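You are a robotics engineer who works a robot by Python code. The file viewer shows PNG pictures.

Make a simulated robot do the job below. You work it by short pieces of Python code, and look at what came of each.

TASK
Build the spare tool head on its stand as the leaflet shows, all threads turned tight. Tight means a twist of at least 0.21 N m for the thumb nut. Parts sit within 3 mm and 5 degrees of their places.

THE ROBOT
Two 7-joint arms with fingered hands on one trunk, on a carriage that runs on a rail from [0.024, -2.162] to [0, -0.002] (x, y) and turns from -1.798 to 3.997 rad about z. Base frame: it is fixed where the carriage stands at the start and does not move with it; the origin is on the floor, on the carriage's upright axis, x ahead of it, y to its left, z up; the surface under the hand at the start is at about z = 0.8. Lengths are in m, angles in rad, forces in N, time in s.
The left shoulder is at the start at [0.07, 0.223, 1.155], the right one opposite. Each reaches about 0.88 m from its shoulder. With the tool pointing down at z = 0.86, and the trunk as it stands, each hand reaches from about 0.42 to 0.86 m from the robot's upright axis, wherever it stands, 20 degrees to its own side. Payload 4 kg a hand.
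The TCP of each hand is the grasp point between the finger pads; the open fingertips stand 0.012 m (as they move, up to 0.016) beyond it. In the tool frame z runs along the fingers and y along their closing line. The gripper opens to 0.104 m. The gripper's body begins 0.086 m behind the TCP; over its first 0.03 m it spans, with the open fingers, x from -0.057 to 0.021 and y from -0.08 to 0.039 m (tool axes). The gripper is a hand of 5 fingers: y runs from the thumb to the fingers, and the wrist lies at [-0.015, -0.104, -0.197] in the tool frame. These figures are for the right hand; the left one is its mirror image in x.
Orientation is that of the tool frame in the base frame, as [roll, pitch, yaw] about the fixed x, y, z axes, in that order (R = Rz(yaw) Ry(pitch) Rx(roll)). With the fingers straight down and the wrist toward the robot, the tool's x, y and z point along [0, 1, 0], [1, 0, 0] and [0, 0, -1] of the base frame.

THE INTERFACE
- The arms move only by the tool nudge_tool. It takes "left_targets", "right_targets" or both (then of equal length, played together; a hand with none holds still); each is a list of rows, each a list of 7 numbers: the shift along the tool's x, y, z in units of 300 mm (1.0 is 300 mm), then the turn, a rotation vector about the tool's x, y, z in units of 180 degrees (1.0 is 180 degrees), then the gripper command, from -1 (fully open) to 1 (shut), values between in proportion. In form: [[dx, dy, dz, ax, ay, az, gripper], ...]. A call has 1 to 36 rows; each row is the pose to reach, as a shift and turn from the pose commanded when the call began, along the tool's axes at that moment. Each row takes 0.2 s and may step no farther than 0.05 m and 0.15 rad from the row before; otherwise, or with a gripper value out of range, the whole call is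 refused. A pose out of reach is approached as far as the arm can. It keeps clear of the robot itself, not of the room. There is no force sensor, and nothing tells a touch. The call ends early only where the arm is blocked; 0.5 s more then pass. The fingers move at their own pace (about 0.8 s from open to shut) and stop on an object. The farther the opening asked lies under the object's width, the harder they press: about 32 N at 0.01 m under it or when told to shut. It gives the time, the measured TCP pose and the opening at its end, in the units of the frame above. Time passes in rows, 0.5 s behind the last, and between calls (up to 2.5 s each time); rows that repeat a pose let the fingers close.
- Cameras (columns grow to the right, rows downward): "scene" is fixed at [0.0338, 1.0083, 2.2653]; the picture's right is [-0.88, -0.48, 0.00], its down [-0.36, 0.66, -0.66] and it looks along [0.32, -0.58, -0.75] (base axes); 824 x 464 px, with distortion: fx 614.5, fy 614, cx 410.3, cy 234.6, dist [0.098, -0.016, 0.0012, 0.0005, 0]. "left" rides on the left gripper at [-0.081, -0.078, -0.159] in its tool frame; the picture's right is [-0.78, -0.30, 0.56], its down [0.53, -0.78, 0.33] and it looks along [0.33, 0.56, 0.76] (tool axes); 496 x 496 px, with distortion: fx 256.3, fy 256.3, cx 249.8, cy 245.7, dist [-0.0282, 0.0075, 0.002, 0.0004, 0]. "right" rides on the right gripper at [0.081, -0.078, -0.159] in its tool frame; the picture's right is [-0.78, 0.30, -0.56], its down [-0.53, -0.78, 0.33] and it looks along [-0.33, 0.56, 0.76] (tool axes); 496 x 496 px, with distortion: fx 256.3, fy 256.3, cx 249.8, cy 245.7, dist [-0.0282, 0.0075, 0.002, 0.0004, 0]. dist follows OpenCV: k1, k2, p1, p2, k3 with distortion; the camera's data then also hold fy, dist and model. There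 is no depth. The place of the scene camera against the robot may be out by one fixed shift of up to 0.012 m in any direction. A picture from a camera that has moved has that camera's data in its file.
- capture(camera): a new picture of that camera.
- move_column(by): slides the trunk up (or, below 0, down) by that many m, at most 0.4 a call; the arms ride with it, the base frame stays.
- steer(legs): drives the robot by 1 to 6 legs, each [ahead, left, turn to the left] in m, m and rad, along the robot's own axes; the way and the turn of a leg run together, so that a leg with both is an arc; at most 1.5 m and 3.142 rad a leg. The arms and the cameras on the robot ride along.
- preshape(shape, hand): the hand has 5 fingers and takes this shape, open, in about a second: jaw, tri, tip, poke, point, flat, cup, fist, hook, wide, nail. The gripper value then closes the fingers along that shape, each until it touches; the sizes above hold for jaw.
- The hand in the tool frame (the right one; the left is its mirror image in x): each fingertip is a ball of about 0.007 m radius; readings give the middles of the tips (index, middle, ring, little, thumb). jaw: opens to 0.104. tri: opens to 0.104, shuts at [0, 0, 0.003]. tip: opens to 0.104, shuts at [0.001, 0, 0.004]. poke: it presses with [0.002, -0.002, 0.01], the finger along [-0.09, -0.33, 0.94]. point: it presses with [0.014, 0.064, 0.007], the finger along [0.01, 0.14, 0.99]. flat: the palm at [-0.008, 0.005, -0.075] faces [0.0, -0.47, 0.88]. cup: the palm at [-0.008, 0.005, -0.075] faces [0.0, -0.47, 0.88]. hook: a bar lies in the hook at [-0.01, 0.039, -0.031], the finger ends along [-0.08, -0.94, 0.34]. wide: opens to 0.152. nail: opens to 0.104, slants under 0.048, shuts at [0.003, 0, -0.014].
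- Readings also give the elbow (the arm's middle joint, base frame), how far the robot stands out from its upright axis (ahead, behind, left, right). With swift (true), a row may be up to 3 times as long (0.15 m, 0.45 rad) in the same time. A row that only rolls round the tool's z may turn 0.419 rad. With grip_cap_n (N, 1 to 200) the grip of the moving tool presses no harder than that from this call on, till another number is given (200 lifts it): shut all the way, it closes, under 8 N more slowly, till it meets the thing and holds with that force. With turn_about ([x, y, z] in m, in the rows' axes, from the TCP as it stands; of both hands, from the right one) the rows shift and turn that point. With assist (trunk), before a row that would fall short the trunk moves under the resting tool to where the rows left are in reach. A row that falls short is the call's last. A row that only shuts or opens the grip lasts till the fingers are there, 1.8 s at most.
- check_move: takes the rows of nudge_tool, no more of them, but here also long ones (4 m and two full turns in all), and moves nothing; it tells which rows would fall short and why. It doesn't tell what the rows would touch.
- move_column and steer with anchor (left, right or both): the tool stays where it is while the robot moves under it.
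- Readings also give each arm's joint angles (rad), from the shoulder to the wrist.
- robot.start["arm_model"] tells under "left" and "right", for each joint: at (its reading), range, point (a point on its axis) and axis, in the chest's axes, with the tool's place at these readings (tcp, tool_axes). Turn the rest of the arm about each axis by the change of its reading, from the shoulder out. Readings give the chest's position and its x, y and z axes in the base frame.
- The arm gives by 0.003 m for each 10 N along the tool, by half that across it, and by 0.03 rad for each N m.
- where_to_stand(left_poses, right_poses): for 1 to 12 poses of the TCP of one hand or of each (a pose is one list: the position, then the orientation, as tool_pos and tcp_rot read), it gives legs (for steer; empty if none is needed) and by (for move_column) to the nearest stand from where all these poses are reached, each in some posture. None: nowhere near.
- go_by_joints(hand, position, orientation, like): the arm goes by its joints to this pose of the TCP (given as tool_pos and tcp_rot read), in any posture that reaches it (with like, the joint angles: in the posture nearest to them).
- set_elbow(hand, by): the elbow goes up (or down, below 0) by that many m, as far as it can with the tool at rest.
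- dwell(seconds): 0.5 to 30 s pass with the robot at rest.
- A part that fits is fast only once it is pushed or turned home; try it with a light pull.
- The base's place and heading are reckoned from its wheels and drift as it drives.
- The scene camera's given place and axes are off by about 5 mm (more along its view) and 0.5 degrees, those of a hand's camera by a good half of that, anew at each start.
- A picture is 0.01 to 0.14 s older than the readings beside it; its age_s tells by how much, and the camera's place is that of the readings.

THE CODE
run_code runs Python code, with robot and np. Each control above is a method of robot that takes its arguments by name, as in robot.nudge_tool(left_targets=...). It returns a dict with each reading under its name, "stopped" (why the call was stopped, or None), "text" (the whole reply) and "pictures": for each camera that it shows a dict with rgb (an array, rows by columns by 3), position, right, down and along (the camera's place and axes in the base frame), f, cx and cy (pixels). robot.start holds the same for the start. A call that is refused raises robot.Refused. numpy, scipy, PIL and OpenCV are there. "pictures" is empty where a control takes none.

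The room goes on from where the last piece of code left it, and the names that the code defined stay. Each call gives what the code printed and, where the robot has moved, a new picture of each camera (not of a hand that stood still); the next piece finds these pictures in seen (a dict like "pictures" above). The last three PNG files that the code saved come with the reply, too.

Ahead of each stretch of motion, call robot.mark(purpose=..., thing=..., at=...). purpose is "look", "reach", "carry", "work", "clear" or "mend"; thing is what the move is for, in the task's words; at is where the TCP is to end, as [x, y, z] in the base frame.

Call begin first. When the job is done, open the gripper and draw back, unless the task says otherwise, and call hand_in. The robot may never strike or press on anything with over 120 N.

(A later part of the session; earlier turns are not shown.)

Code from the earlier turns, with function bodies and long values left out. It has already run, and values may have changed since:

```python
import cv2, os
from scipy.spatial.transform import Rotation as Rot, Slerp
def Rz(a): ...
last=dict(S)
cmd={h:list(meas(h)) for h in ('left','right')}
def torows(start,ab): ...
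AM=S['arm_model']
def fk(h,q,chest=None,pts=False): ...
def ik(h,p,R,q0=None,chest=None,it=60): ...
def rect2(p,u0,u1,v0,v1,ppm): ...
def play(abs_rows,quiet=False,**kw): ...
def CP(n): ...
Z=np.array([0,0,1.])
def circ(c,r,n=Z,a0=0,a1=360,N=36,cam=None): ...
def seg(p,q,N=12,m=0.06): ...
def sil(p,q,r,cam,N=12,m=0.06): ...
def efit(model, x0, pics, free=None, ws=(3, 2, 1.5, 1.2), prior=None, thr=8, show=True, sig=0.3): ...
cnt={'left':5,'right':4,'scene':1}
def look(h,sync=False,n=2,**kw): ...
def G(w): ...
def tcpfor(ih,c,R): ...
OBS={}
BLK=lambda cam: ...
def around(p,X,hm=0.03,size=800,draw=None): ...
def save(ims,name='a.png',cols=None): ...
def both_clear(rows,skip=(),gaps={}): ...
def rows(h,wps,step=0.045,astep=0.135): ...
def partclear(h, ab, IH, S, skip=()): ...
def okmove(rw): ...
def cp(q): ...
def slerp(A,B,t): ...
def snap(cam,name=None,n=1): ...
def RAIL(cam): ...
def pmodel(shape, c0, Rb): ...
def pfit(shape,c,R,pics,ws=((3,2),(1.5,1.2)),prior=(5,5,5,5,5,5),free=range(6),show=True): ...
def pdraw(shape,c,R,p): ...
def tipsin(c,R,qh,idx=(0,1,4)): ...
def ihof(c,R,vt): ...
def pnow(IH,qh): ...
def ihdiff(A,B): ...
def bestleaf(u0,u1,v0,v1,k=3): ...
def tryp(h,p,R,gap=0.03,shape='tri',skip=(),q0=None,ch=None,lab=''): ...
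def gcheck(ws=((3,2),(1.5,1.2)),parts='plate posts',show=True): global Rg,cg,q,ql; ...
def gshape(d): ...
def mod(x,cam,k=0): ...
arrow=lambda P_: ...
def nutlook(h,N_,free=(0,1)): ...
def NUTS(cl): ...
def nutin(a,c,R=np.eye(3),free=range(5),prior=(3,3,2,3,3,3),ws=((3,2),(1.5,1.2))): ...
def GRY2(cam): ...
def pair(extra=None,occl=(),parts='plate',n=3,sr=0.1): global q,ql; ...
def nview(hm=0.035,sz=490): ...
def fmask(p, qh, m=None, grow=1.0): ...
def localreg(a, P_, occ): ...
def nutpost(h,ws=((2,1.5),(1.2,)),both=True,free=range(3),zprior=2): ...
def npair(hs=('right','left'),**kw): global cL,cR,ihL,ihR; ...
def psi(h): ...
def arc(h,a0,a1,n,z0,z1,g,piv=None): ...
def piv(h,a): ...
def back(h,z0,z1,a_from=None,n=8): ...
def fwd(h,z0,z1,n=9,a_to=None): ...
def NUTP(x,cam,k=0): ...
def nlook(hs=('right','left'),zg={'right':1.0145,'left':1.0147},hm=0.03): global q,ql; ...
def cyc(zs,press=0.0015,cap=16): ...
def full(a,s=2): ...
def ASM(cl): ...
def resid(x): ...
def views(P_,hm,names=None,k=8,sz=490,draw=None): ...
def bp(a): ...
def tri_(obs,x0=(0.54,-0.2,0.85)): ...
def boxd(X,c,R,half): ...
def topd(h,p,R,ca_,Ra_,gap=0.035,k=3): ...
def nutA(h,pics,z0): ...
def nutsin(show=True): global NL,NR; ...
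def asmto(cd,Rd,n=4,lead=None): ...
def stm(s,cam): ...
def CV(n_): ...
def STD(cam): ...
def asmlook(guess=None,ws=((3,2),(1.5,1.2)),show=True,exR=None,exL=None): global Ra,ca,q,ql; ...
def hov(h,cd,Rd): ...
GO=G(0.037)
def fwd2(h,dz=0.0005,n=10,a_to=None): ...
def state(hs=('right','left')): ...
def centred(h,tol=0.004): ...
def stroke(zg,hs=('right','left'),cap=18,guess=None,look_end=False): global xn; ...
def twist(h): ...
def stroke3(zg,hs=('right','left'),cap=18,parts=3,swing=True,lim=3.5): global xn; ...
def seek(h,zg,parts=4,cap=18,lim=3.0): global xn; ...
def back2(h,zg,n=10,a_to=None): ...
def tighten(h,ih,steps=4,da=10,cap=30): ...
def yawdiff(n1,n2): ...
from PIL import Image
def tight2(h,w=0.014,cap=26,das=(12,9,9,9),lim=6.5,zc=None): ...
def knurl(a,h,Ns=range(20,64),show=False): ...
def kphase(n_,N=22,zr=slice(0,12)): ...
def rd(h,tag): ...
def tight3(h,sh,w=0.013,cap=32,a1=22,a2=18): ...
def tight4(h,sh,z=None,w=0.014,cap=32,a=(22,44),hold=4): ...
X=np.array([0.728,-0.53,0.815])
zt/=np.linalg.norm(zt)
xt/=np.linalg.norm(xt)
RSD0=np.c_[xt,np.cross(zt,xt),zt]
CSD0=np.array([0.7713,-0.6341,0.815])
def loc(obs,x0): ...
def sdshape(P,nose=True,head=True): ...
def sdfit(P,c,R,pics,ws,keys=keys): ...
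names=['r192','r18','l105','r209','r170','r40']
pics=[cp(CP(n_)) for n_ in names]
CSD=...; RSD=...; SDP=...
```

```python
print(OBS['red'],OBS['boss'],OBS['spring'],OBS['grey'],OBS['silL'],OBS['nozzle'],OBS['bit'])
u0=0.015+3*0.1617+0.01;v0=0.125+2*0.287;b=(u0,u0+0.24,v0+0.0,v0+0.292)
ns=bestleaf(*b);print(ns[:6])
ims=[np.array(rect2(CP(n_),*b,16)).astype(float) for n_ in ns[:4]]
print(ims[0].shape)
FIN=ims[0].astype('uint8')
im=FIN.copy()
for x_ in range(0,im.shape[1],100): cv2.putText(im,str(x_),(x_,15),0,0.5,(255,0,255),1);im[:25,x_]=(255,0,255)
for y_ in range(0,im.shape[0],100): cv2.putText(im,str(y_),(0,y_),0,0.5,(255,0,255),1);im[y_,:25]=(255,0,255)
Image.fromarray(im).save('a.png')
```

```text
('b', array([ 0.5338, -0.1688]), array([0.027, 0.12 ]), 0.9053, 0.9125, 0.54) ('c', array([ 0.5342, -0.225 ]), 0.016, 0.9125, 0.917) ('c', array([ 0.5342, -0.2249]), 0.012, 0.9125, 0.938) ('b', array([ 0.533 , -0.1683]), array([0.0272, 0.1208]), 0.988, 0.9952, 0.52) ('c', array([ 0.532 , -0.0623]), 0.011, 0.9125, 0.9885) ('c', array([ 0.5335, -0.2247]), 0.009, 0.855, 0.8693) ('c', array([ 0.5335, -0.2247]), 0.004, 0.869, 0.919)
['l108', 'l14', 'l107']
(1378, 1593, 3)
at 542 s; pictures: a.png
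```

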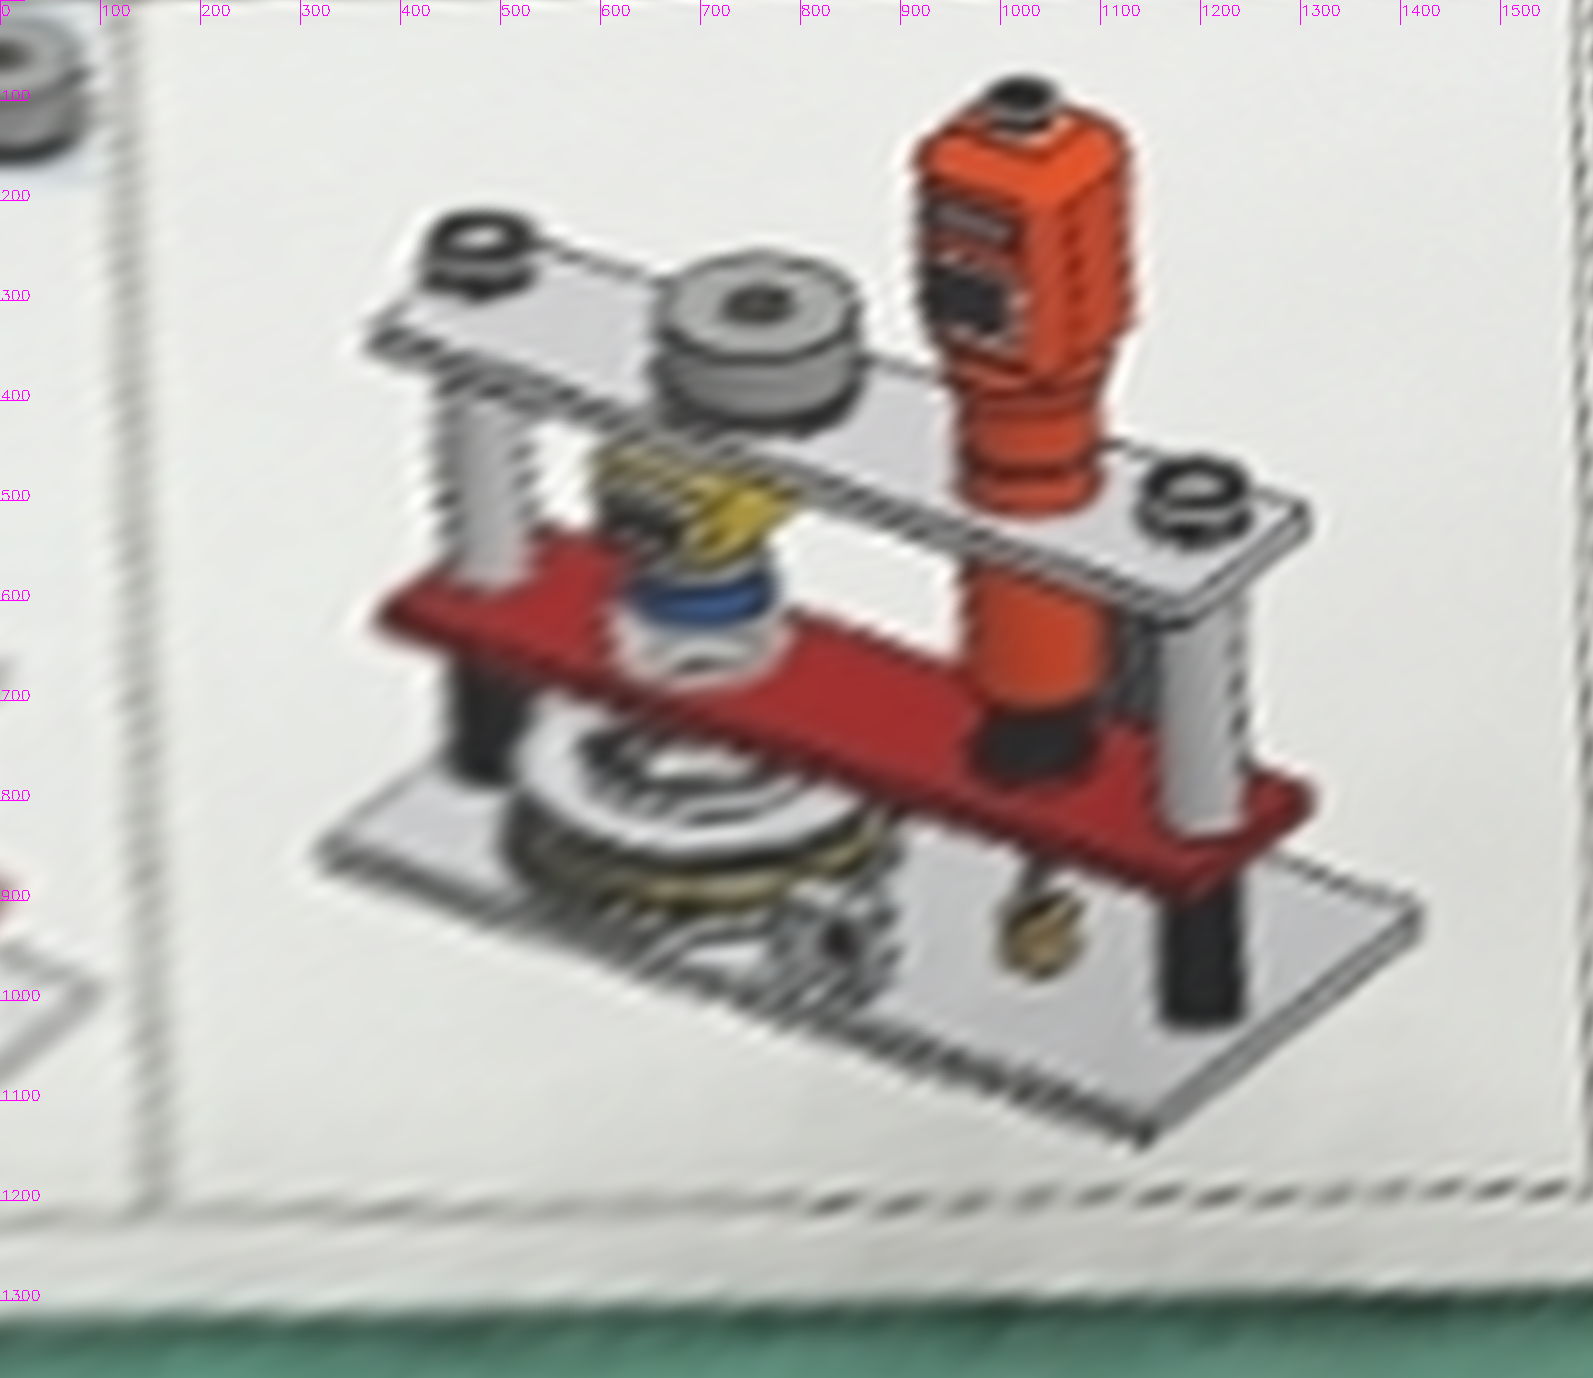

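```python
RSF=Rz(0.55)@np.c_[[-1,0,0],[0,-1,0],[0,0,1]].astype(float)   # final part frame: display to the front
CSF=np.array([0.5339,-0.2247,0.9034])
def sdgrip(pitch,zg=0.160,depth=0.001):
    # tool frame in the part frame: z=-x, x=+z ; pitched so that it points toward the nose
    t=np.radians(pitch);z=np.array([-np.cos(t),0,-np.sin(t)]);x=np.array([-np.sin(t),0,np.cos(t)]);Rt=np.c_[x,np.cross(z,x),z]
    return np.array([0,0,zg])-z*0.005+z*depth,Rt
OBS['driver']=('b',(CSD+RSD[:,2]*0.103)[:2],np.array([0.022,0.104]),0.799,0.842,18.6)
for pitch in(0,15,30,45):
    pg,Rg=sdgrip(pitch);print('pitch',pitch)
    q0=tryp('right',CSD+RSD@pg,RSD@Rg,0.06,'tri',skip=('driver',),lab=' pick')
    for dz in(0.11,0.0):
        q0=tryp('right',CSF+RSF@pg+Z*dz,RSF@Rg,0.045,'tri',q0=q0,lab=' ins %.2f'%dz)
```

```text
pitch 0
 pick err 0.0 q [1.27, 0.7, -1.7, 0.9, 1.76, -0.54, -0.22] margin 0.87 [(9.8, 'table', 'thumb'), (85.9, 'battery', 'camera'), (87.6, 'ctrl', 'camera')]
 ins 0.11 err 0.2 q [0.68, 0.04, -1.01, 2.08, -1.14, -1.98, 2.37] margin 0.03 [(106.1, 'block', 'forearm'), (113.2, 'table', 'forearm'), (124.1, 'postR', 'little')]
 ins 0.00 err 0.0 q [0.5, 0.14, -1.1, 1.95, -1.17, -1.9, 2.67] margin 0.11 [(21.8, 'grey', 'little'), (38.7, 'postR', 'middle'), (46.8, 'silR', 'little')]
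pitch 15
 pick err 0.0 q [1.34, 0.7, -1.84, 1.09, 1.12, -0.52, 0.35] margin 0.73 [(8.5, 'table', 'index'), (45.9, 'battery', 'camera'), (50.1, 'ctrl', 'camera')]
 ins 0.11 err 0.1 q [0.61, -0.16, -0.82, 2.09, -1.16, -1.96, 2.01] margin 0.05 [(115.2, 'table', 'forearm'), (123.9, 'block', 'forearm'), (138.7, 'postR', 'little')]
 ins 0.00 err 0.0 q [0.39, -0.03, -0.89, 2.02, -1.16, -1.85, 2.32] margin 0.16 [(37.4, 'grey', 'little'), (39.8, 'postR', 'middle'), (58.1, 'silR', 'middle')]
pitch 30
 pick err 0.0 q [1.33, 0.67, -1.86, 1.19, 0.63, -0.69, 0.68] margin 0.7 [(6.4, 'table', 'index'), (8.1, 'battery', 'camera'), (13.1, 'ctrl', 'camera')]
 ins 0.11 err 105.9 q [1.8, 0.48, -1.58, 2.02, 0.76, -1.98, 2.97] margin 0.03 [(148.5, 'postR', 'middle'), (157.6, 'grey', 'little'), (168.4, 'silR', 'middle')]
 ins 0.00 err 100.4 q [1.17, 0.5, -1.44, 2.07, 0.09, -1.98, 2.97] margin 0.03 [(40.5, 'postR', 'middle'), (51.4, 'grey', 'middle'), (58.8, 'silR', 'middle')]
pitch 45
 pick err 0.0 q [1.3, 0.6, -1.91, 1.21, 0.34, -0.9, 0.81] margin 0.66 [(-31.1, 'ctrl', 'camera'), (-25.1, 'battery', 'camera'), (4.7, 'table', 'index')]
 ins 0.11 err 72.2 q [2.03, 0.32, -1.73, 1.82, 1.24, -1.98, 2.97] margin 0.03 [(149.7, 'postR', 'middle'), (162.6, 'grey', 'middle'), (169.6, 'silR', 'middle')]
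 ins 0.00 err 88.8 q [1.58, 0.41, -1.61, 1.92, 0.8, -1.98, 2.97] margin 0.03 [(41.8, 'postR', 'middle'), (52.6, 'grey', 'middle'), (60.1, 'silR', 'middle')]
at 542 s; pictures: none, as the robot has not moved
```

```python
def chest(y=-0.150,hd=0,z=1.217): return (np.array([0.002,y-0.0015,z]),Rz(hd))
def swivel(h,p,R,ch,q0,n=14,stp=0.12):
    # walk the self-motion both ways from q0; return list of q
    q,e=ik(h,p,R,q0,ch,200)
    if e>1e-3: return []
    out=[q]
    for s in(1,-1):
        qq=q.copy();prev=None
        for i in range(n):
            a,b,PT,AX=fk(h,qq,ch,True);J=np.r_[np.cross(AX,a-PT).T,0.3*AX.T];v=np.linalg.svd(J)[2][-1]
            v=v*s*np.sign(v[2]) if prev is None else v*np.sign(v@prev);prev=v
            qq,e=ik(h,p,R,qq+stp*v*2,ch,30)
            if e>1e-3: break
            out.append(qq)
    return out
rg=np.array(AM['right']['range'])
for pitch in(0,15):
  pg,Rg=sdgrip(pitch)
  for y,hd in((-0.15,0),(-0.002,0),(-0.15,-25),(-0.002,-25),(-0.002,20)):
    for z_ in(1.217,1.32):
        ch=chest(y,hd,z_);s=''
        qq,e=ik('right',CSD+RSD@pg,RSD@Rg,last['right_joint angles'],ch,200);s+='pick e%.0f j4 %.2f |'%(e*1e3,qq[3])
        for dz in(0.11,0):
            L=swivel('right',CSF+RSF@pg+Z*dz,RSF@Rg,ch,[0.5,0.14,-1.1,1.95,-1.17,-1.9,2.5])
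            if not L: s+=' none |';continue
            L=[x for x in L if x[1]>0.0] or L
            b=min(L,key=lambda x:abs(x[5]));s+=' j6 %.2f..%.2f best q %s |'%(min(x[5] for x in L),max(x[5] for x in L),b.round(1).tolist())
        print(pitch,y,hd,z_,s)
```

```text
0 -0.15 0 1.217 pick e0 j4 0.92 | j6 -1.97..-1.96 best q [0.7, 0.0, -1.0, 2.1, -1.2, -2.0, 2.3] | j6 -1.98..-1.75 best q [0.4, 0.1, -1.0, 2.0, -1.3, -1.8, 2.6] |
0 -0.15 0 1.32 pick e0 j4 0.48 | j6 -1.98..-1.76 best q [0.4, 0.1, -1.0, 2.0, -1.3, -1.8, 2.6] | j6 -1.86..-1.56 best q [0.2, 0.0, -0.9, 1.8, -1.4, -1.6, 2.9] |
0 -0.002 0 1.217 pick e2 j4 0.12 | j6 -1.97..-1.48 best q [0.3, 0.1, -0.5, 2.4, -1.0, -1.5, 2.1] | j6 -1.98..-1.24 best q [0.0, 0.1, -0.4, 2.2, -1.2, -1.2, 2.5] |
0 -0.002 0 1.32 pick e53 j4 0.36 | j6 -1.98..-1.24 best q [0.0, 0.1, -0.4, 2.2, -1.2, -1.2, 2.5] | j6 -1.53..-0.98 best q [-0.2, 0.0, -0.3, 2.0, -1.4, -1.0, 2.8] |
0 -0.15 -25 1.217 pick e55 j4 0.36 | j6 -1.97..-1.63 best q [0.6, -0.4, -1.1, 1.8, -1.1, -1.6, 2.4] | j6 -1.95..-1.28 best q [0.2, -0.4, -1.0, 1.7, -1.4, -1.3, 2.6] |
0 -0.15 -25 1.32 pick e113 j4 0.36 | j6 -1.97..-1.30 best q [0.2, -0.4, -1.0, 1.7, -1.4, -1.3, 2.6] | j6 -1.49..-1.11 best q [0.0, -0.4, -0.9, 1.4, -1.7, -1.1, 2.9] |
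0 -0.002 -25 1.217 pick e105 j4 0.36 | j6 -1.95..-1.61 best q [0.7, 0.0, -1.0, 2.0, -0.8, -1.6, 2.4] | j6 -1.76..-1.40 best q [0.4, 0.1, -1.0, 1.9, -1.0, -1.4, 2.6] |
0 -0.002 -25 1.32 pick e158 j4 0.36 | j6 -1.78..-1.40 best q [0.5, 0.1, -1.0, 1.9, -1.0, -1.4, 2.6] | j6 -1.37..-1.12 best q [0.2, 0.0, -0.9, 1.7, -1.3, -1.1, 2.9] |
0 -0.002 20 1.217 pick e0 j4 0.79 | none | j6 -1.97..-1.15 best q [-0.3, 0.1, -0.0, 2.5, -1.2, -1.1, 2.5] |
0 -0.002 20 1.32 pick e3 j4 0.17 | j6 -1.97..-1.15 best q [-0.3, 0.0, -0.0, 2.5, -1.2, -1.2, 2.4] | j6 -1.37..-1.07 best q [-0.4, 0.1, -0.0, 2.2, -1.4, -1.1, 2.9] |
15 -0.15 0 1.217 pick e0 j4 1.10 | j6 -1.97..-1.69 best q [0.4, -0.4, -0.7, 2.1, -1.3, -1.7, 1.9] | j6 -1.98..-1.97 best q [0.5, 0.0, -1.0, 2.0, -1.1, -2.0, 2.4] |
15 -0.15 0 1.32 pick e0 j4 0.77 | j6 -1.98..-1.97 best q [0.5, 0.0, -1.0, 2.0, -1.1, -2.0, 2.3] | j6 -1.98..-1.75 best q [0.3, 0.1, -0.9, 1.9, -1.1, -1.8, 2.6] |
15 -0.002 0 1.217 pick e0 j4 0.75 | j6 -1.98..-1.87 best q [0.5, 0.1, -0.5, 2.4, -0.9, -1.9, 1.9] | j6 -1.97..-1.52 best q [0.1, 0.1, -0.5, 2.3, -1.0, -1.5, 2.1] |
15 -0.002 0 1.32 pick e43 j4 0.19 | j6 -1.97..-1.53 best q [0.2, 0.1, -0.5, 2.3, -1.0, -1.5, 2.1] | j6 -1.94..-1.27 best q [-0.1, 0.1, -0.4, 2.1, -1.1, -1.3, 2.4] |
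15 -0.15 -25 1.217 pick e27 j4 0.36 | j6 -1.97..-1.96 best q [0.8, -0.4, -1.1, 1.8, -0.8, -2.0, 2.3] | j6 -1.97..-1.58 best q [0.4, -0.4, -1.1, 1.7, -1.1, -1.6, 2.3] |
15 -0.15 -25 1.32 pick e121 j4 0.27 | j6 -1.97..-1.60 best q [0.4, -0.4, -1.1, 1.7, -1.1, -1.6, 2.3] | j6 -1.91..-1.28 best q [0.1, -0.4, -1.0, 1.6, -1.4, -1.3, 2.5] |
15 -0.002 -25 1.217 pick e78 j4 0.36 | j6 -1.98..-1.93 best q [1.0, 0.1, -1.0, 2.0, -0.5, -1.9, 2.4] | j6 -1.93..-1.64 best q [0.6, 0.1, -1.0, 2.0, -0.7, -1.6, 2.4] |
15 -0.002 -25 1.32 pick e142 j4 0.35 | j6 -1.94..-1.65 best q [0.6, 0.1, -1.0, 2.0, -0.7, -1.6, 2.4] | j6 -1.75..-1.30 best q [0.3, 0.0, -0.9, 1.8, -1.0, -1.3, 2.5] |
15 -0.002 20 1.217 pick e0 j4 1.09 | none | none |
15 -0.002 20 1.32 pick e0 j4 0.76 | none | j6 -1.95..-1.18 best q [-0.4, 0.0, -0.0, 2.3, -1.1, -1.2, 2.4] |
at 542 s; pictures: none, as the robot has not moved
```

```python
def route(pitch,zg=0.160):
    pg,Rg=sdgrip(pitch,zg);Pp,Rp=CSD+RSD@pg,RSD@Rg;Pf,Rf=CSF+RSF@pg,RSF@Rg
    W=[(cmd['right'][0]+[0,0,0.04],cmd['right'][1],0),(np.array([0.66,-0.42,0.99]),slerp(cmd['right'][1],Rp,0.7),0),(Pp+[0,0,0.06],Rp,0),(Pp,Rp,0),(Pp+[0,0,0.03],Rp,0)]
    for t,P_ in((0.25,(0.70,-0.47,0.96)),(0.5,(0.66,-0.44,1.06)),(0.75,(0.59,-0.35,1.16)),(1,Pf+Z*0.115)): W.append((np.array(P_),slerp(Rp,Rf,t),0))
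    W.append((Pf,Rf,0));return W
for pitch in(0,-15,-25):
    W=route(pitch);r=robot.check_move(right_targets=torows(cmd['right'],W))
    print(pitch,'\n'.join(l for l in r['text'].split('\n') if 'fingertips' not in l));print([k for k in r if k not in('text','pictures')])
    q0=last['right_joint angles']
    for i,(p,R,g) in enumerate(W[2:]): q0=tryp('right',p,R,0.045,'tri',skip=('driver',),q0=q0,lab=' %d'%(i+3))
```

```text
0 every row is in reach
['stopped', 'every row is in reach', 'right fingertips at the last pose, as now bent (base frame)']
 3 err 0.0 q [1.39, 0.77, -1.72, 1.03, 1.7, -0.62, -0.1] margin 0.85 [(69.9, 'table', 'thumb'), (125.1, 'ctrl', 'thumb'), (130.4, 'battery', 'thumb')]
 4 err 0.0 q [1.27, 0.7, -1.69, 0.9, 1.75, -0.54, -0.22] margin 0.87 [(9.9, 'table', 'thumb'), (85.9, 'battery', 'camera'), (87.6, 'ctrl', 'camera')]
 5 err 0.0 q [1.33, 0.74, -1.71, 0.97, 1.72, -0.58, -0.15] margin 0.86 [(39.9, 'table', 'thumb'), (112.8, 'battery', 'camera'), (115.2, 'ctrl', 'camera')]
 6 err 0.0 q [1.41, 1.05, -1.71, 1.5, 0.92, -0.36, 1.09] margin 0.86 [(111.9, 'ctrl', 'thumb'), (115.0, 'battery', 'thumb'), (139.2, 'table', 'thumb')]
 7 err 0.0 q [1.03, 1.17, -1.19, 1.95, 0.12, -0.76, 2.09] margin 0.56 [(151.8, 'grey', 'thumb'), (152.1, 'battery', 'thumb'), (154.8, 'ctrl', 'thumb')]
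 8 err 0.1 q [0.98, 0.85, -1.07, 2.31, -0.21, -1.62, 2.45] margin 0.21 [(142.7, 'postR', 'thumb'), (150.6, 'grey', 'thumb'), (160.3, 'silR', 'thumb')]
 9 err 0.0 q [0.68, 0.03, -1.0, 2.08, -1.14, -1.97, 2.35] margin 0.04 [(106.1, 'block', 'forearm'), (113.6, 'table', 'forearm'), (128.7, 'postR', 'little')]
 10 err 0.0 q [0.49, 0.13, -1.09, 1.95, -1.18, -1.89, 2.67] margin 0.12 [(21.8, 'grey', 'little'), (38.7, 'postR', 'middle'), (46.8, 'silR', 'little')]
-15 every row is in reach
['stopped', 'every row is in reach', 'right fingertips at the last pose, as now bent (base frame)']
 3 err 0.0 q [1.3, 0.71, -1.56, 0.77, 2.12, -0.78, -0.47] margin 0.73 [(67.9, 'table', 'middle'), (128.8, 'ctrl', 'thumb'), (134.8, 'battery', 'thumb')]
 4 err 0.0 q [1.19, 0.61, -1.5, 0.57, 2.19, -0.77, -0.64] margin 0.54 [(7.9, 'table', 'middle'), (126.1, 'ctrl', 'camera'), (126.3, 'battery', 'camera')]
 5 err 0.1 q [1.24, 0.67, -1.54, 0.69, 2.15, -0.77, -0.54] margin 0.65 [(37.9, 'table', 'middle'), (128.8, 'ctrl', 'thumb'), (134.8, 'battery', 'thumb')]
 6 err 0.0 q [1.31, 1.06, -1.63, 1.38, 2.09, -0.18, 0.04] margin 0.78 [(111.4, 'ctrl', 'thumb'), (114.5, 'battery', 'thumb'), (139.7, 'table', 'thumb')]
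 7 err 0.1 q [1.81, 1.15, -2.28, 1.88, 2.57, 0.65, 0.06] margin 0.29 [(152.6, 'battery', 'thumb'), (153.0, 'grey', 'thumb'), (155.3, 'ctrl', 'thumb')]
 8 err 0.1 q [1.7, 0.9, -2.07, 2.27, 2.83, 1.65, 0.08] margin 0.03 [(132.6, 'grey', 'cuff'), (137.1, 'postR', 'cuff'), (148.4, 'silR', 'cuff')]
 9 err 0.0 q [0.75, 0.16, -1.17, 2.01, 1.94, 1.98, -0.47] margin 0.03 [(109.3, 'block', 'forearm'), (109.4, 'postR', 'little'), (111.9, 'grey', 'little')]
 10 err 0.0 q [0.59, 0.21, -1.26, 1.83, 1.89, 1.94, -0.16] margin 0.06 [(7.7, 'grey', 'little'), (33.8, 'postR', 'little'), (33.9, 'silR', 'little')]
-25 right hand would fall short: row 4 (row 4: joint 4 at its end (1 is at the shoulder); short by 0.02 m and 0.0 rad; another posture of the arm reaches the last pose; with assist the robot looks for a place from which the rows are in reach)
['stopped', 'right hand would fall short', 'right fingertips at the last pose, as now bent (base frame)']
 3 err 0.0 q [1.26, 0.61, -1.48, 0.48, 2.32, -0.98, -0.65] margin 0.45 [(66.5, 'table', 'middle'), (128.8, 'ctrl', 'thumb'), (134.8, 'battery', 'thumb')]
 4 err 7.1 q [1.19, 0.34, -1.35, 0.06, 2.36, -1.11, -0.94] margin 0.03 [(6.5, 'table', 'middle'), (128.8, 'ctrl', 'thumb'), (134.8, 'battery', 'thumb')]
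 5 err 1.6 q [1.23, 0.4, -1.38, 0.06, 2.33, -1.11, -0.85] margin 0.03 [(36.5, 'table', 'middle'), (128.8, 'ctrl', 'thumb'), (134.8, 'battery', 'thumb')]
 6 err 85.9 q [1.21, 0.48, -1.03, 0.06, 2.5, -1.11, -0.84] margin 0.03 [(111.2, 'ctrl', 'thumb'), (114.2, 'battery', 'thumb'), (140.1, 'table', 'thumb')]
 7 err 185.0 q [1.11, 0.44, -0.56, 0.06, 2.73, -1.11, -1.03] margin 0.03 [(121.8, 'block', 'forearm'), (144.5, 'changer', 'forearm'), (148.1, 'table', 'forearm')]
 8 err 277.7 q [0.99, -0.11, 0.58, 0.06, 2.83, -1.37, -1.95] margin 0.03 [(-21.6, 'ctrl', 'forearm'), (-18.7, 'battery', 'forearm'), (-6.1, 'red', 'forearm')]
 9 err 268.7 q [1.09, -0.37, 1.16, 0.06, 2.83, -1.86, -2.33] margin 0.03 [(-36.6, 'grey', 'forearm'), (1.8, 'cube', 'forearm'), (9.7, 'spring', 'forearm')]
 10 err 206.5 q [0.84, -0.37, 1.04, 0.06, 2.83, -1.87, -2.15] margin 0.03 [(-55.1, 'stand', 'forearm'), (-31.8, 'ringlight', 'forearm'), (-28.1, 'sensor', 'forearm')]
at 542 s; pictures: scene
```

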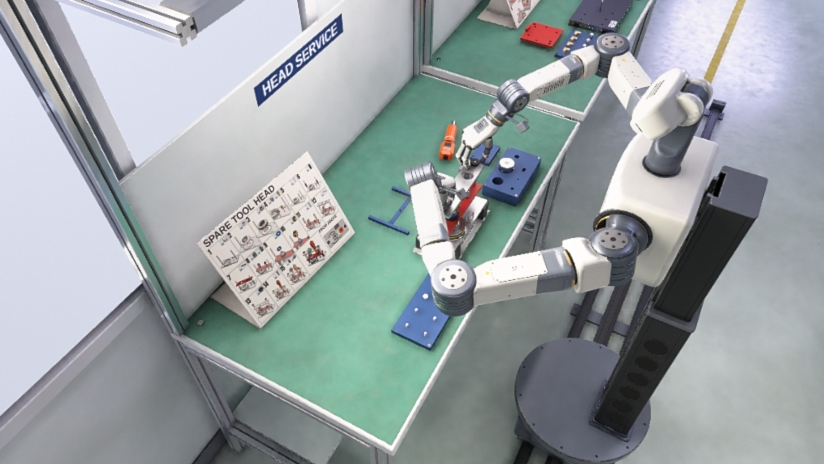

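```python
PIT=-6
pg,Rg=sdgrip(PIT,0.160);Pp,Rp=CSD+RSD@pg,RSD@Rg
p,R=cmd['right'];pL,RL=cmd['left']
rr=rows('right',[(p+[0,0,0.03],R,0.3),((0.575,-0.315,1.045),slerp(R,Rp,0.25),0.2),((0.66,-0.42,0.99),slerp(R,Rp,0.75),-0.1),(Pp+[0,0,0.075],Rp,G(0.066)),(Pp+[0,0,0.045],Rp,G(0.066))])
rl=rows('left',[(pL+[0,0,0.012],RL,GO),(pL+[0,0,0.035],RL,GO)])
both_clear({'right':rr,'left':rl});
if okmove({'right':rr,'left':rl}):
    robot.mark(purpose='reach',thing='screwdriver',at=list(Pp))
    play({'right':rr,'left':rl},grip_cap_n=30)
    q=look('right',parts='plate',extra=[GRY2,RAIL,BLK])
```

```text
rows {'right': 11, 'left': 2} [(0.3, 'left', 'grey', 'index', 0), (10.6, 'left', 'postL', 'thumb', 0), (11.0, 'right', 'grey', 'index', 0), (11.4, 'left', 'silL', 'thumb', 0), (13.3, 'right', 'postR', 'middle', 0), (18.3, 'right', 'driver', 'middle', 10), (19.6, 'left', 'cube', 'index', 0)] {'right': np.float64(0.0002), 'left': np.float64(0.0001)} {'right': [1.3, 0.7, -1.6, 0.9, 1.9, -0.7, -0.3], 'left': [1.5, 0.7, -1.4, 1.7, 1.9, -1.2, -0.7]}
every row is in reach
right pos [ 0.7186 -0.4842  0.8684] err mm [-1.7 -1.9  0.7] rot err deg [ 0.05  0.17 -0.01] gap 0.067 t 545.2
left pos [ 0.5319 -0.0642  1.0385] err mm [ 0.3 -0.3 -1.5] rot err deg [ 0.03  0.12 -0.3 ] gap 0.0367 t 545.2
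r210 reg: leaf 0 edges 62 med px 0.2 d mm [0.1 1.3 0.2] sd [0.46 0.39 0.51]
  vis tcp [ 719.4 -481.2  867.9] vis-cmd [-1.   1.1  0.2] [0.04 0.23 0.07]
at 545 s; pictures: scene, right, left
```

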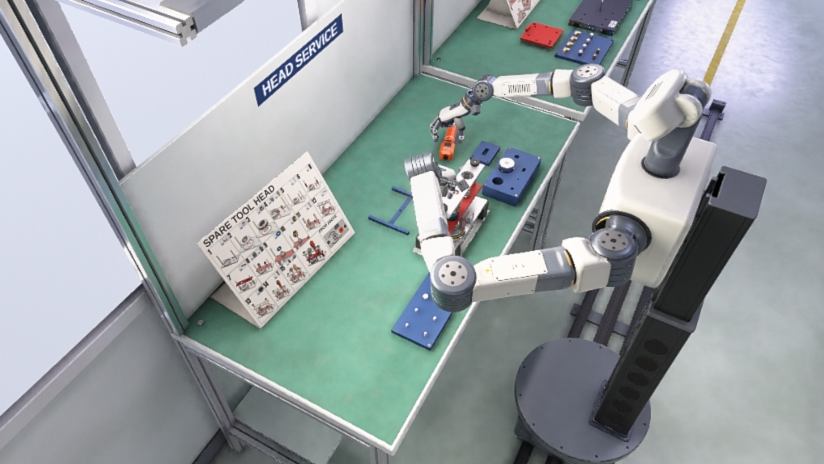

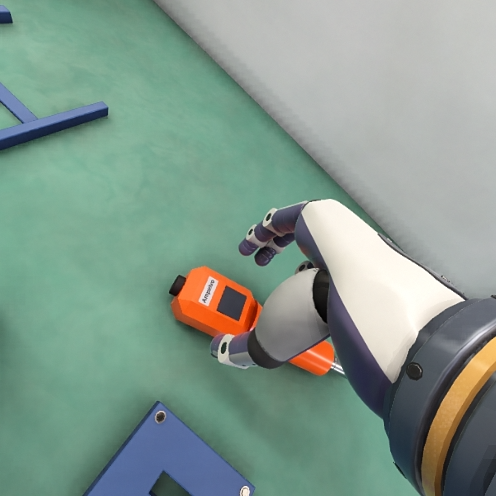

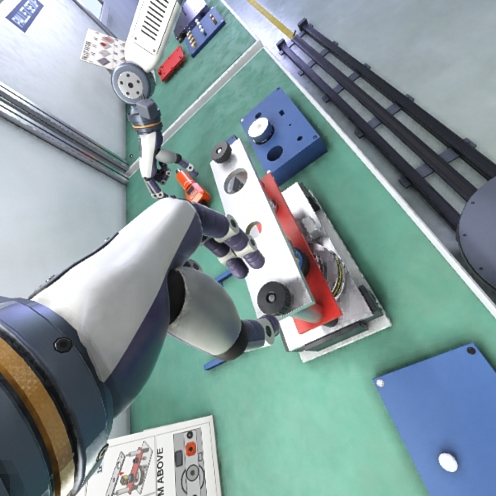

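```python
b=cp(q);b['mask']=fmask(q,q)
names=['r192','r18','l105','r209','r170','r40'];pics=[cp(CP(n_)) for n_ in names]
c_,R_=pfit(sdshape(SDP),CSD,RSD,[b],ws=((4,3),(2,1.2)),prior=(2,2,0.5,0.3,0.3,1))
hd=lambda c,R:c+R[:,2]*0.16
print('head centre: old',hd(CSD,RSD)*1e3,'this view',hd(c_,R_)*1e3,'in tool',q['vt'][1].T@(hd(c_,R_)-q['vt'][0])*1e3)
save([around(q,hd(CSD,RSD)-RSD[:,2]*0.04,0.11,1400,draw=[pdraw(sdshape(SDP),c_,R_,q)])],'a.png')
```

```text
fit [ 771.   -631.78  813.6     0.      0.16   -0.02] 
 sd [0.13 0.1  0.22 0.13 0.18 0.06] n [123] med px 0.34
head centre: old [ 720.2304 -481.791   818.6965] this view [ 719.6671 -480.3338  818.929 ] in tool [-5.9366  0.2651 48.5885]
at 545 s; pictures: a.png
```

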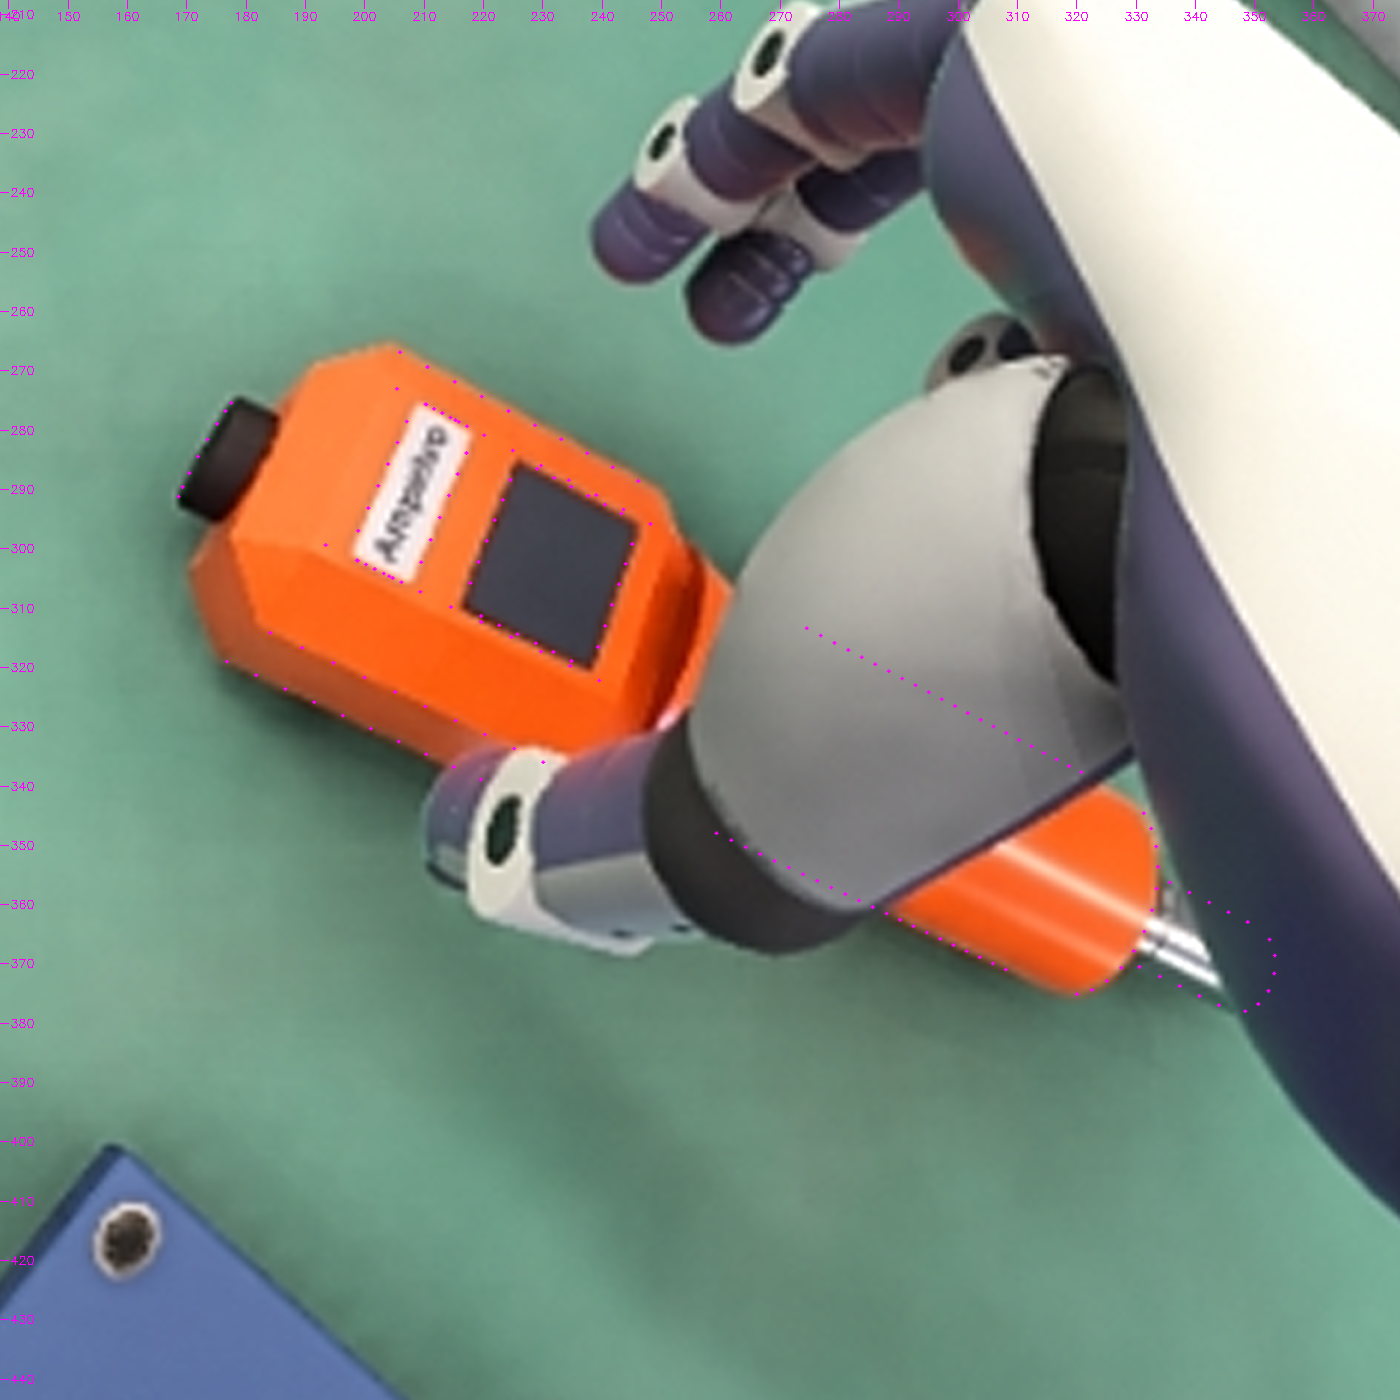

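```python
CSD,RSD=(CSD+c_)/2,RSD
Pp,Rp=CSD+RSD@pg,RSD@Rg
IHS=ihof(CSD,RSD,(Pp,Rp))
SPH=np.array([[0,0,z_,r_] for z_,r_ in((0.006,0.008),(0.02,0.008),(0.05,0.018),(0.07,0.018),(0.09,0.018),(0.11,0.018),(0.13,0.02),(0.155,0.026),(0.185,0.026))])
gS=G(0.030)
Pf,Rf=tcpfor(IHS,CSF,RSF)
Rm1=Rz(22)@Rf;Pm1=np.array([0.560,-0.325,1.182])
def carry(P0,Ra_,P1,Rb_,n):
    out=[]
    for i in range(1,n+1):
        t=i/n;R=slerp(Ra_,Rb_,t);s=t*t*(3-2*t)*t**0.5
        zt_=P0[2]+(P1[2]-P0[2])*(1-(1-t)**1.5);out.append((np.r_[P0[:2]+(P1[:2]-P0[:2])*s,zt_],R,gS))
    return out
down=rows('right',[(Pp+[0.0008,-0.0008,0.015],Rp,G(0.064)),(Pp+[0.0008,-0.0008,-0.0008],Rp,G(0.058))])
up=[(Pp+[0,0,0.008],Rp,gS)]+carry(Pp+[0,0,0.008],Rp,Pm1,Rm1,15)
print(np.degrees(Rot.from_matrix(Rm1@Rp.T).magnitude()),max(np.linalg.norm(up[i+1][0]-up[i][0]) for i in range(len(up)-1)))
both_clear({'right':down+up},skip=('driver',));partclear('right',up,IHS,SPH,skip=('driver',));okmove({'right':down+up})
print([round((p+R@IHS[0])[2]*1e3) for p,R,g in up])
```

```text
116.35186163181253 0.034559403428372805
rows {'right': 18} [(8.5, 'right', 'table', 'middle', 1), (101.6, 'right', 'battery', 'camera', 1), (102.4, 'right', 'ctrl', 'camera', 1), (132.3, 'right', 'postR', 'little', 17), (135.8, 'right', 'grey', 'palm', 17), (137.3, 'right', 'block', 'thumb', 0), (148.9, 'right', 'silR', 'little', 17)] {'right': np.float64(0.0002)} {'right': [0.6, 0.6, -0.8, 2.4, -0.6, -1.5, 2.7]}
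right part clearance [(1.4, 'table', 0), (40.0, 'grey', 15), (48.7, 'postR', 15), (53.0, 'silR', 15), (100.8, 'ctrl', 3)]
every row is in reach
[822, 843, 862, 880, 897, 912, 926, 940, 953, 965, 977, 988, 999, 1009, 1017, 1022]
at 545 s; pictures: scene
```

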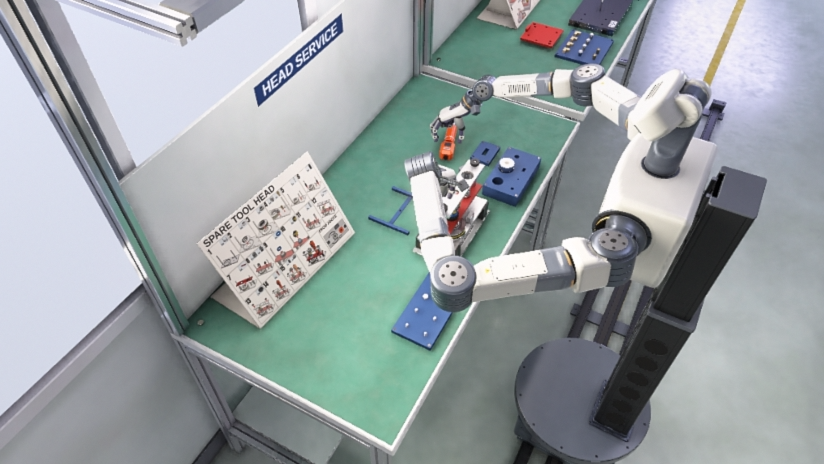

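```python
p_=down[-1][0]
play({'right':down+[(p_,Rp,gS)]*4},grip_cap_n=32);rd('right','grip')
q=look('right',parts='plate',extra=[GRY2,RAIL,BLK])
b=cp(q);b['mask']=fmask(q,q)
c_,R_=pfit(sdshape(SDP,nose=False),CSD,RSD,[b],ws=((3,2),(1.5,1.2)),prior=(2,2,1,1,1,1))
IH1=ihof(c_,R_,q['vt']);ihdiff(IHS,IH1);tipsin(c_,R_,q)
save([around(q,hd(CSD,RSD)-RSD[:,2]*0.02,0.08,1200,draw=[pdraw(sdshape(SDP),c_,R_,q)])],'a.png')
```

```text
right pos [ 0.7219 -0.4841  0.8213] err mm [ 0.9 -1.8 -0.5] rot err deg [ 0.05  0.17 -0.01] gap 0.037 t 547.7
grip t 547.7 err [ 0.9 -1.8 -0.5] rot [ 0.05  0.17 -0.01] gap 0.037 twist 0.1 [[8.2, 28.2, 4.0], [-8.8, 28.4, 4.7], [-0.4, -26.9, 3.8]] [1.223, 0.677, -1.585, 0.789, 1.941, -0.625, -0.414]
r211 reg: leaf 0 edges 37 med px 0.18 d mm [1.5 0.3 1.6] sd [0.66 0.76 0.69]
  vis tcp [ 720.8 -482.1  821.5] vis-cmd [-0.3  0.2 -0.2] [0.   0.33 0.05]
fit [ 765.19 -634.45  815.81    0.23   -1.64   -0.52] 
 sd [0.27 0.13 0.69 0.2  0.24 0.09] n [92] med px 0.21
in-hand change mm [ 1.3 -6.5 -3.3] deg [-3.72 -0.1   2.43]
tips in the part frame [[-4.1, 26.3, 168.7], [-6.6, 27.2, 151.9], [-1.5, -28.3, 157.4]]
at 548 s; pictures: scene, right, a.png
```

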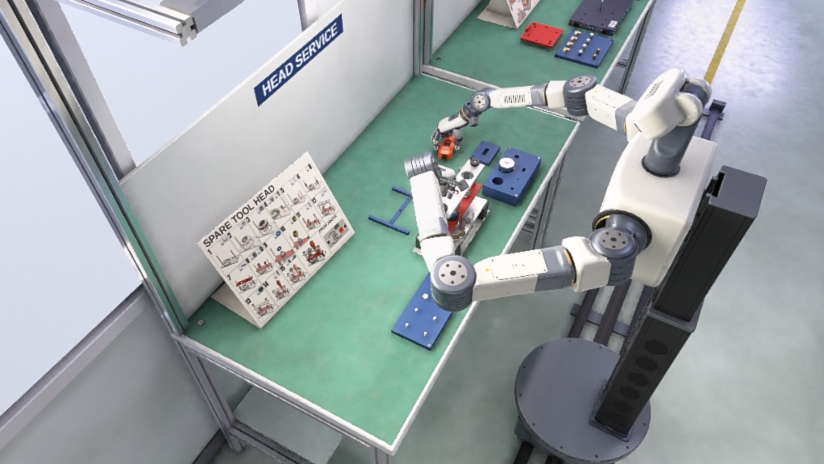

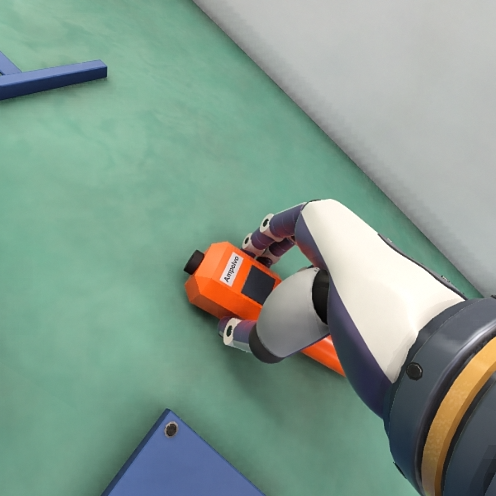

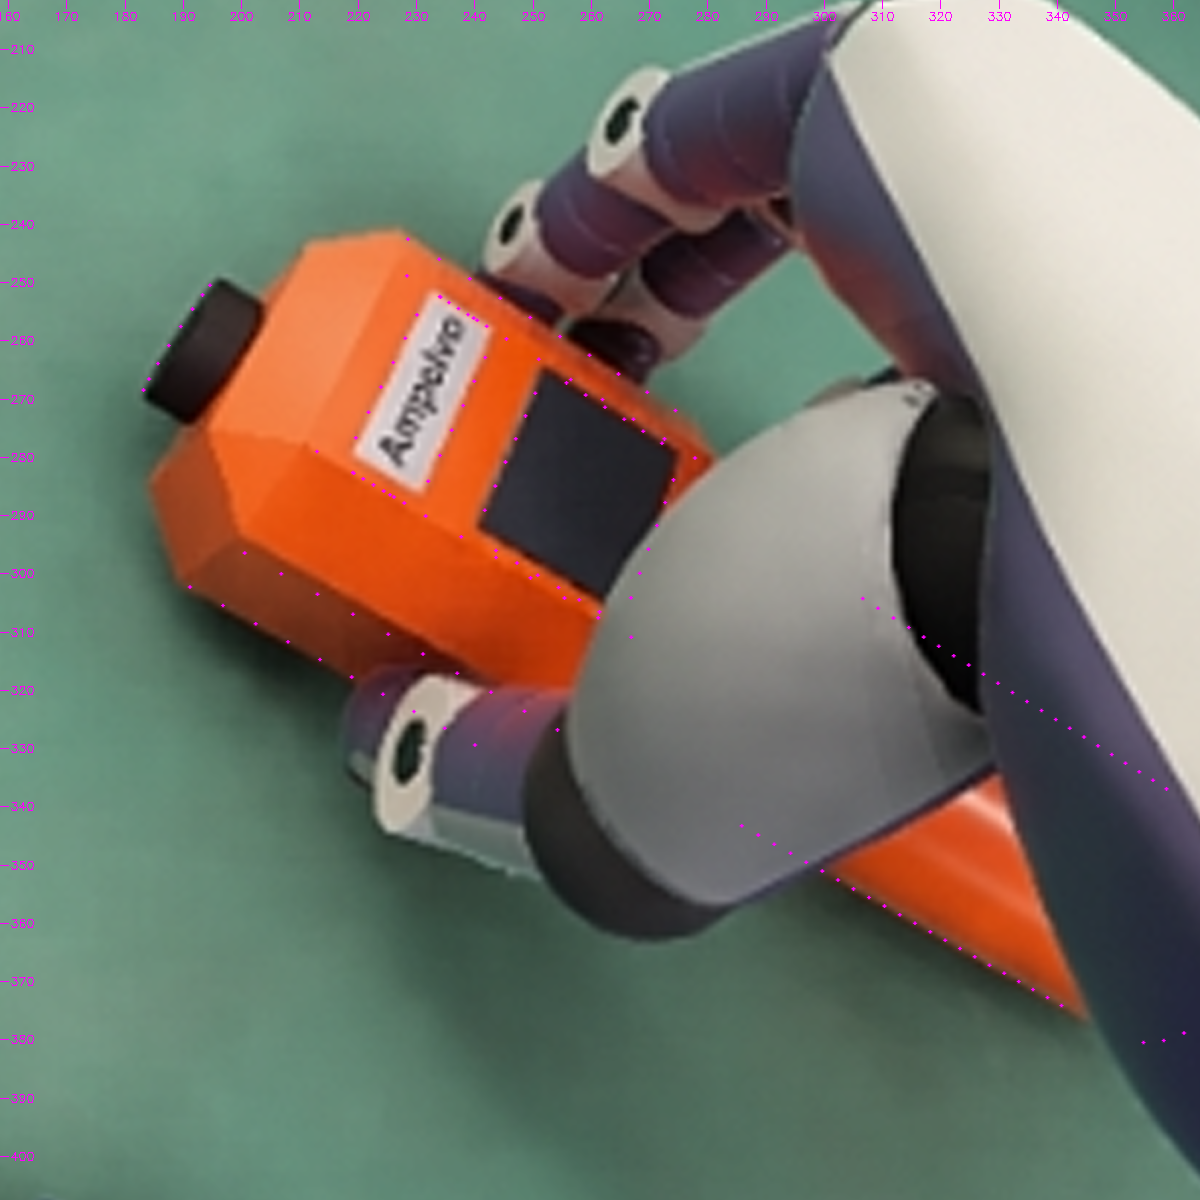

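```python
def inh(IH,a,ws=((4,3),(2,1.5),(1.2,)),others=(),prior=(3,3,3,3,3,3),show=True):
    c,R=pnow(IH,a);b=cp(a);b['mask']=fmask(a,a)
    sh=sdshape(SDP,nose=bool(others));off=np.array([0,0,0.16])
    shf=lambda cam:[(W-off,T) for W,T in sh(cam+off)]
    c2,R2=pfit(shf,c+R@off,R,[b]+list(others),ws=ws,prior=prior,show=show);c2=c2-R2@off
    return ihof(c2,R2,a['vt']),c2,R2
best=None
IH1,c_,R_=inh((IH1[0],IH1[1]),q,ws=((3,),(2.5,),(2,1.5),(1.2,)))
ihdiff(IHS,IH1);tipsin(c_,R_,q)
im0=around(q,hd(CSD,RSD)-RSD[:,2]*0.01,0.06,900,draw=[pdraw(sdshape(SDP),c_,R_,q)])
robot.mark(purpose='carry',thing='screwdriver',at=list(Pf))
p_,R__=cmd['right']
r_=[(p_+[0,0,0.006],Rp,gS),(p_+[0,0,0.022],slerp(Rp,Rm1,0.05),gS)]
play({'right':r_},quiet=True);rd('right','lift')
cnt['right']+=1;n_='r%d'%cnt['right'];snap('right',n_,1);q=CV(n_)
IH2,c_,R_=inh(IH1,q);ihdiff(IH1,IH2);tipsin(c_,R_,q);print('tip z',c_[2])
save([im0,around(q,hd(c_,R_)-R_[:,2]*0.01,0.06,900,draw=[pdraw(sdshape(SDP),c_,R_,q)])],'a.png')
```

```text
fit [ 723.1  -480.52  817.19    0.08    0.22    0.09] 
 sd [0.17 0.08 0.35 0.25 0.22 0.11] n [95] med px 0.13
in-hand change mm [-0.  -3.6  4.3] deg [0.74 1.39 2.35]
tips in the part frame [[1.5, 25.1, 169.0], [-0.6, 26.0, 152.1], [0.1, -29.6, 158.2]]
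lift t 548.7 err [-0.1 -2.7 -0.5] rot [ 0.13  0.23 -0.05] gap 0.0373 twist 0.9 [[8.2, 28.2, 4.0], [-7.3, 27.7, 3.7], [-0.4, -26.9, 3.8]] [1.229, 0.75, -1.564, 0.894, 1.943, -0.578, -0.325]
fit [ 721.93 -482.47  842.41   -0.16    0.19    0.  ] 
 sd [0.22 0.09 0.36 0.27 0.25 0.14] n [79] med px 0.15
in-hand change mm [ 1.3 -9.4 -6.6] deg [ 0.28 -1.56  2.99]
tips in the part frame [[-0.3, 25.8, 170.2], [-1.7, 26.8, 154.7], [-2.5, -28.2, 156.6]]
tip z 0.8266243807577253
at 549 s; pictures: scene, right, a.png
```

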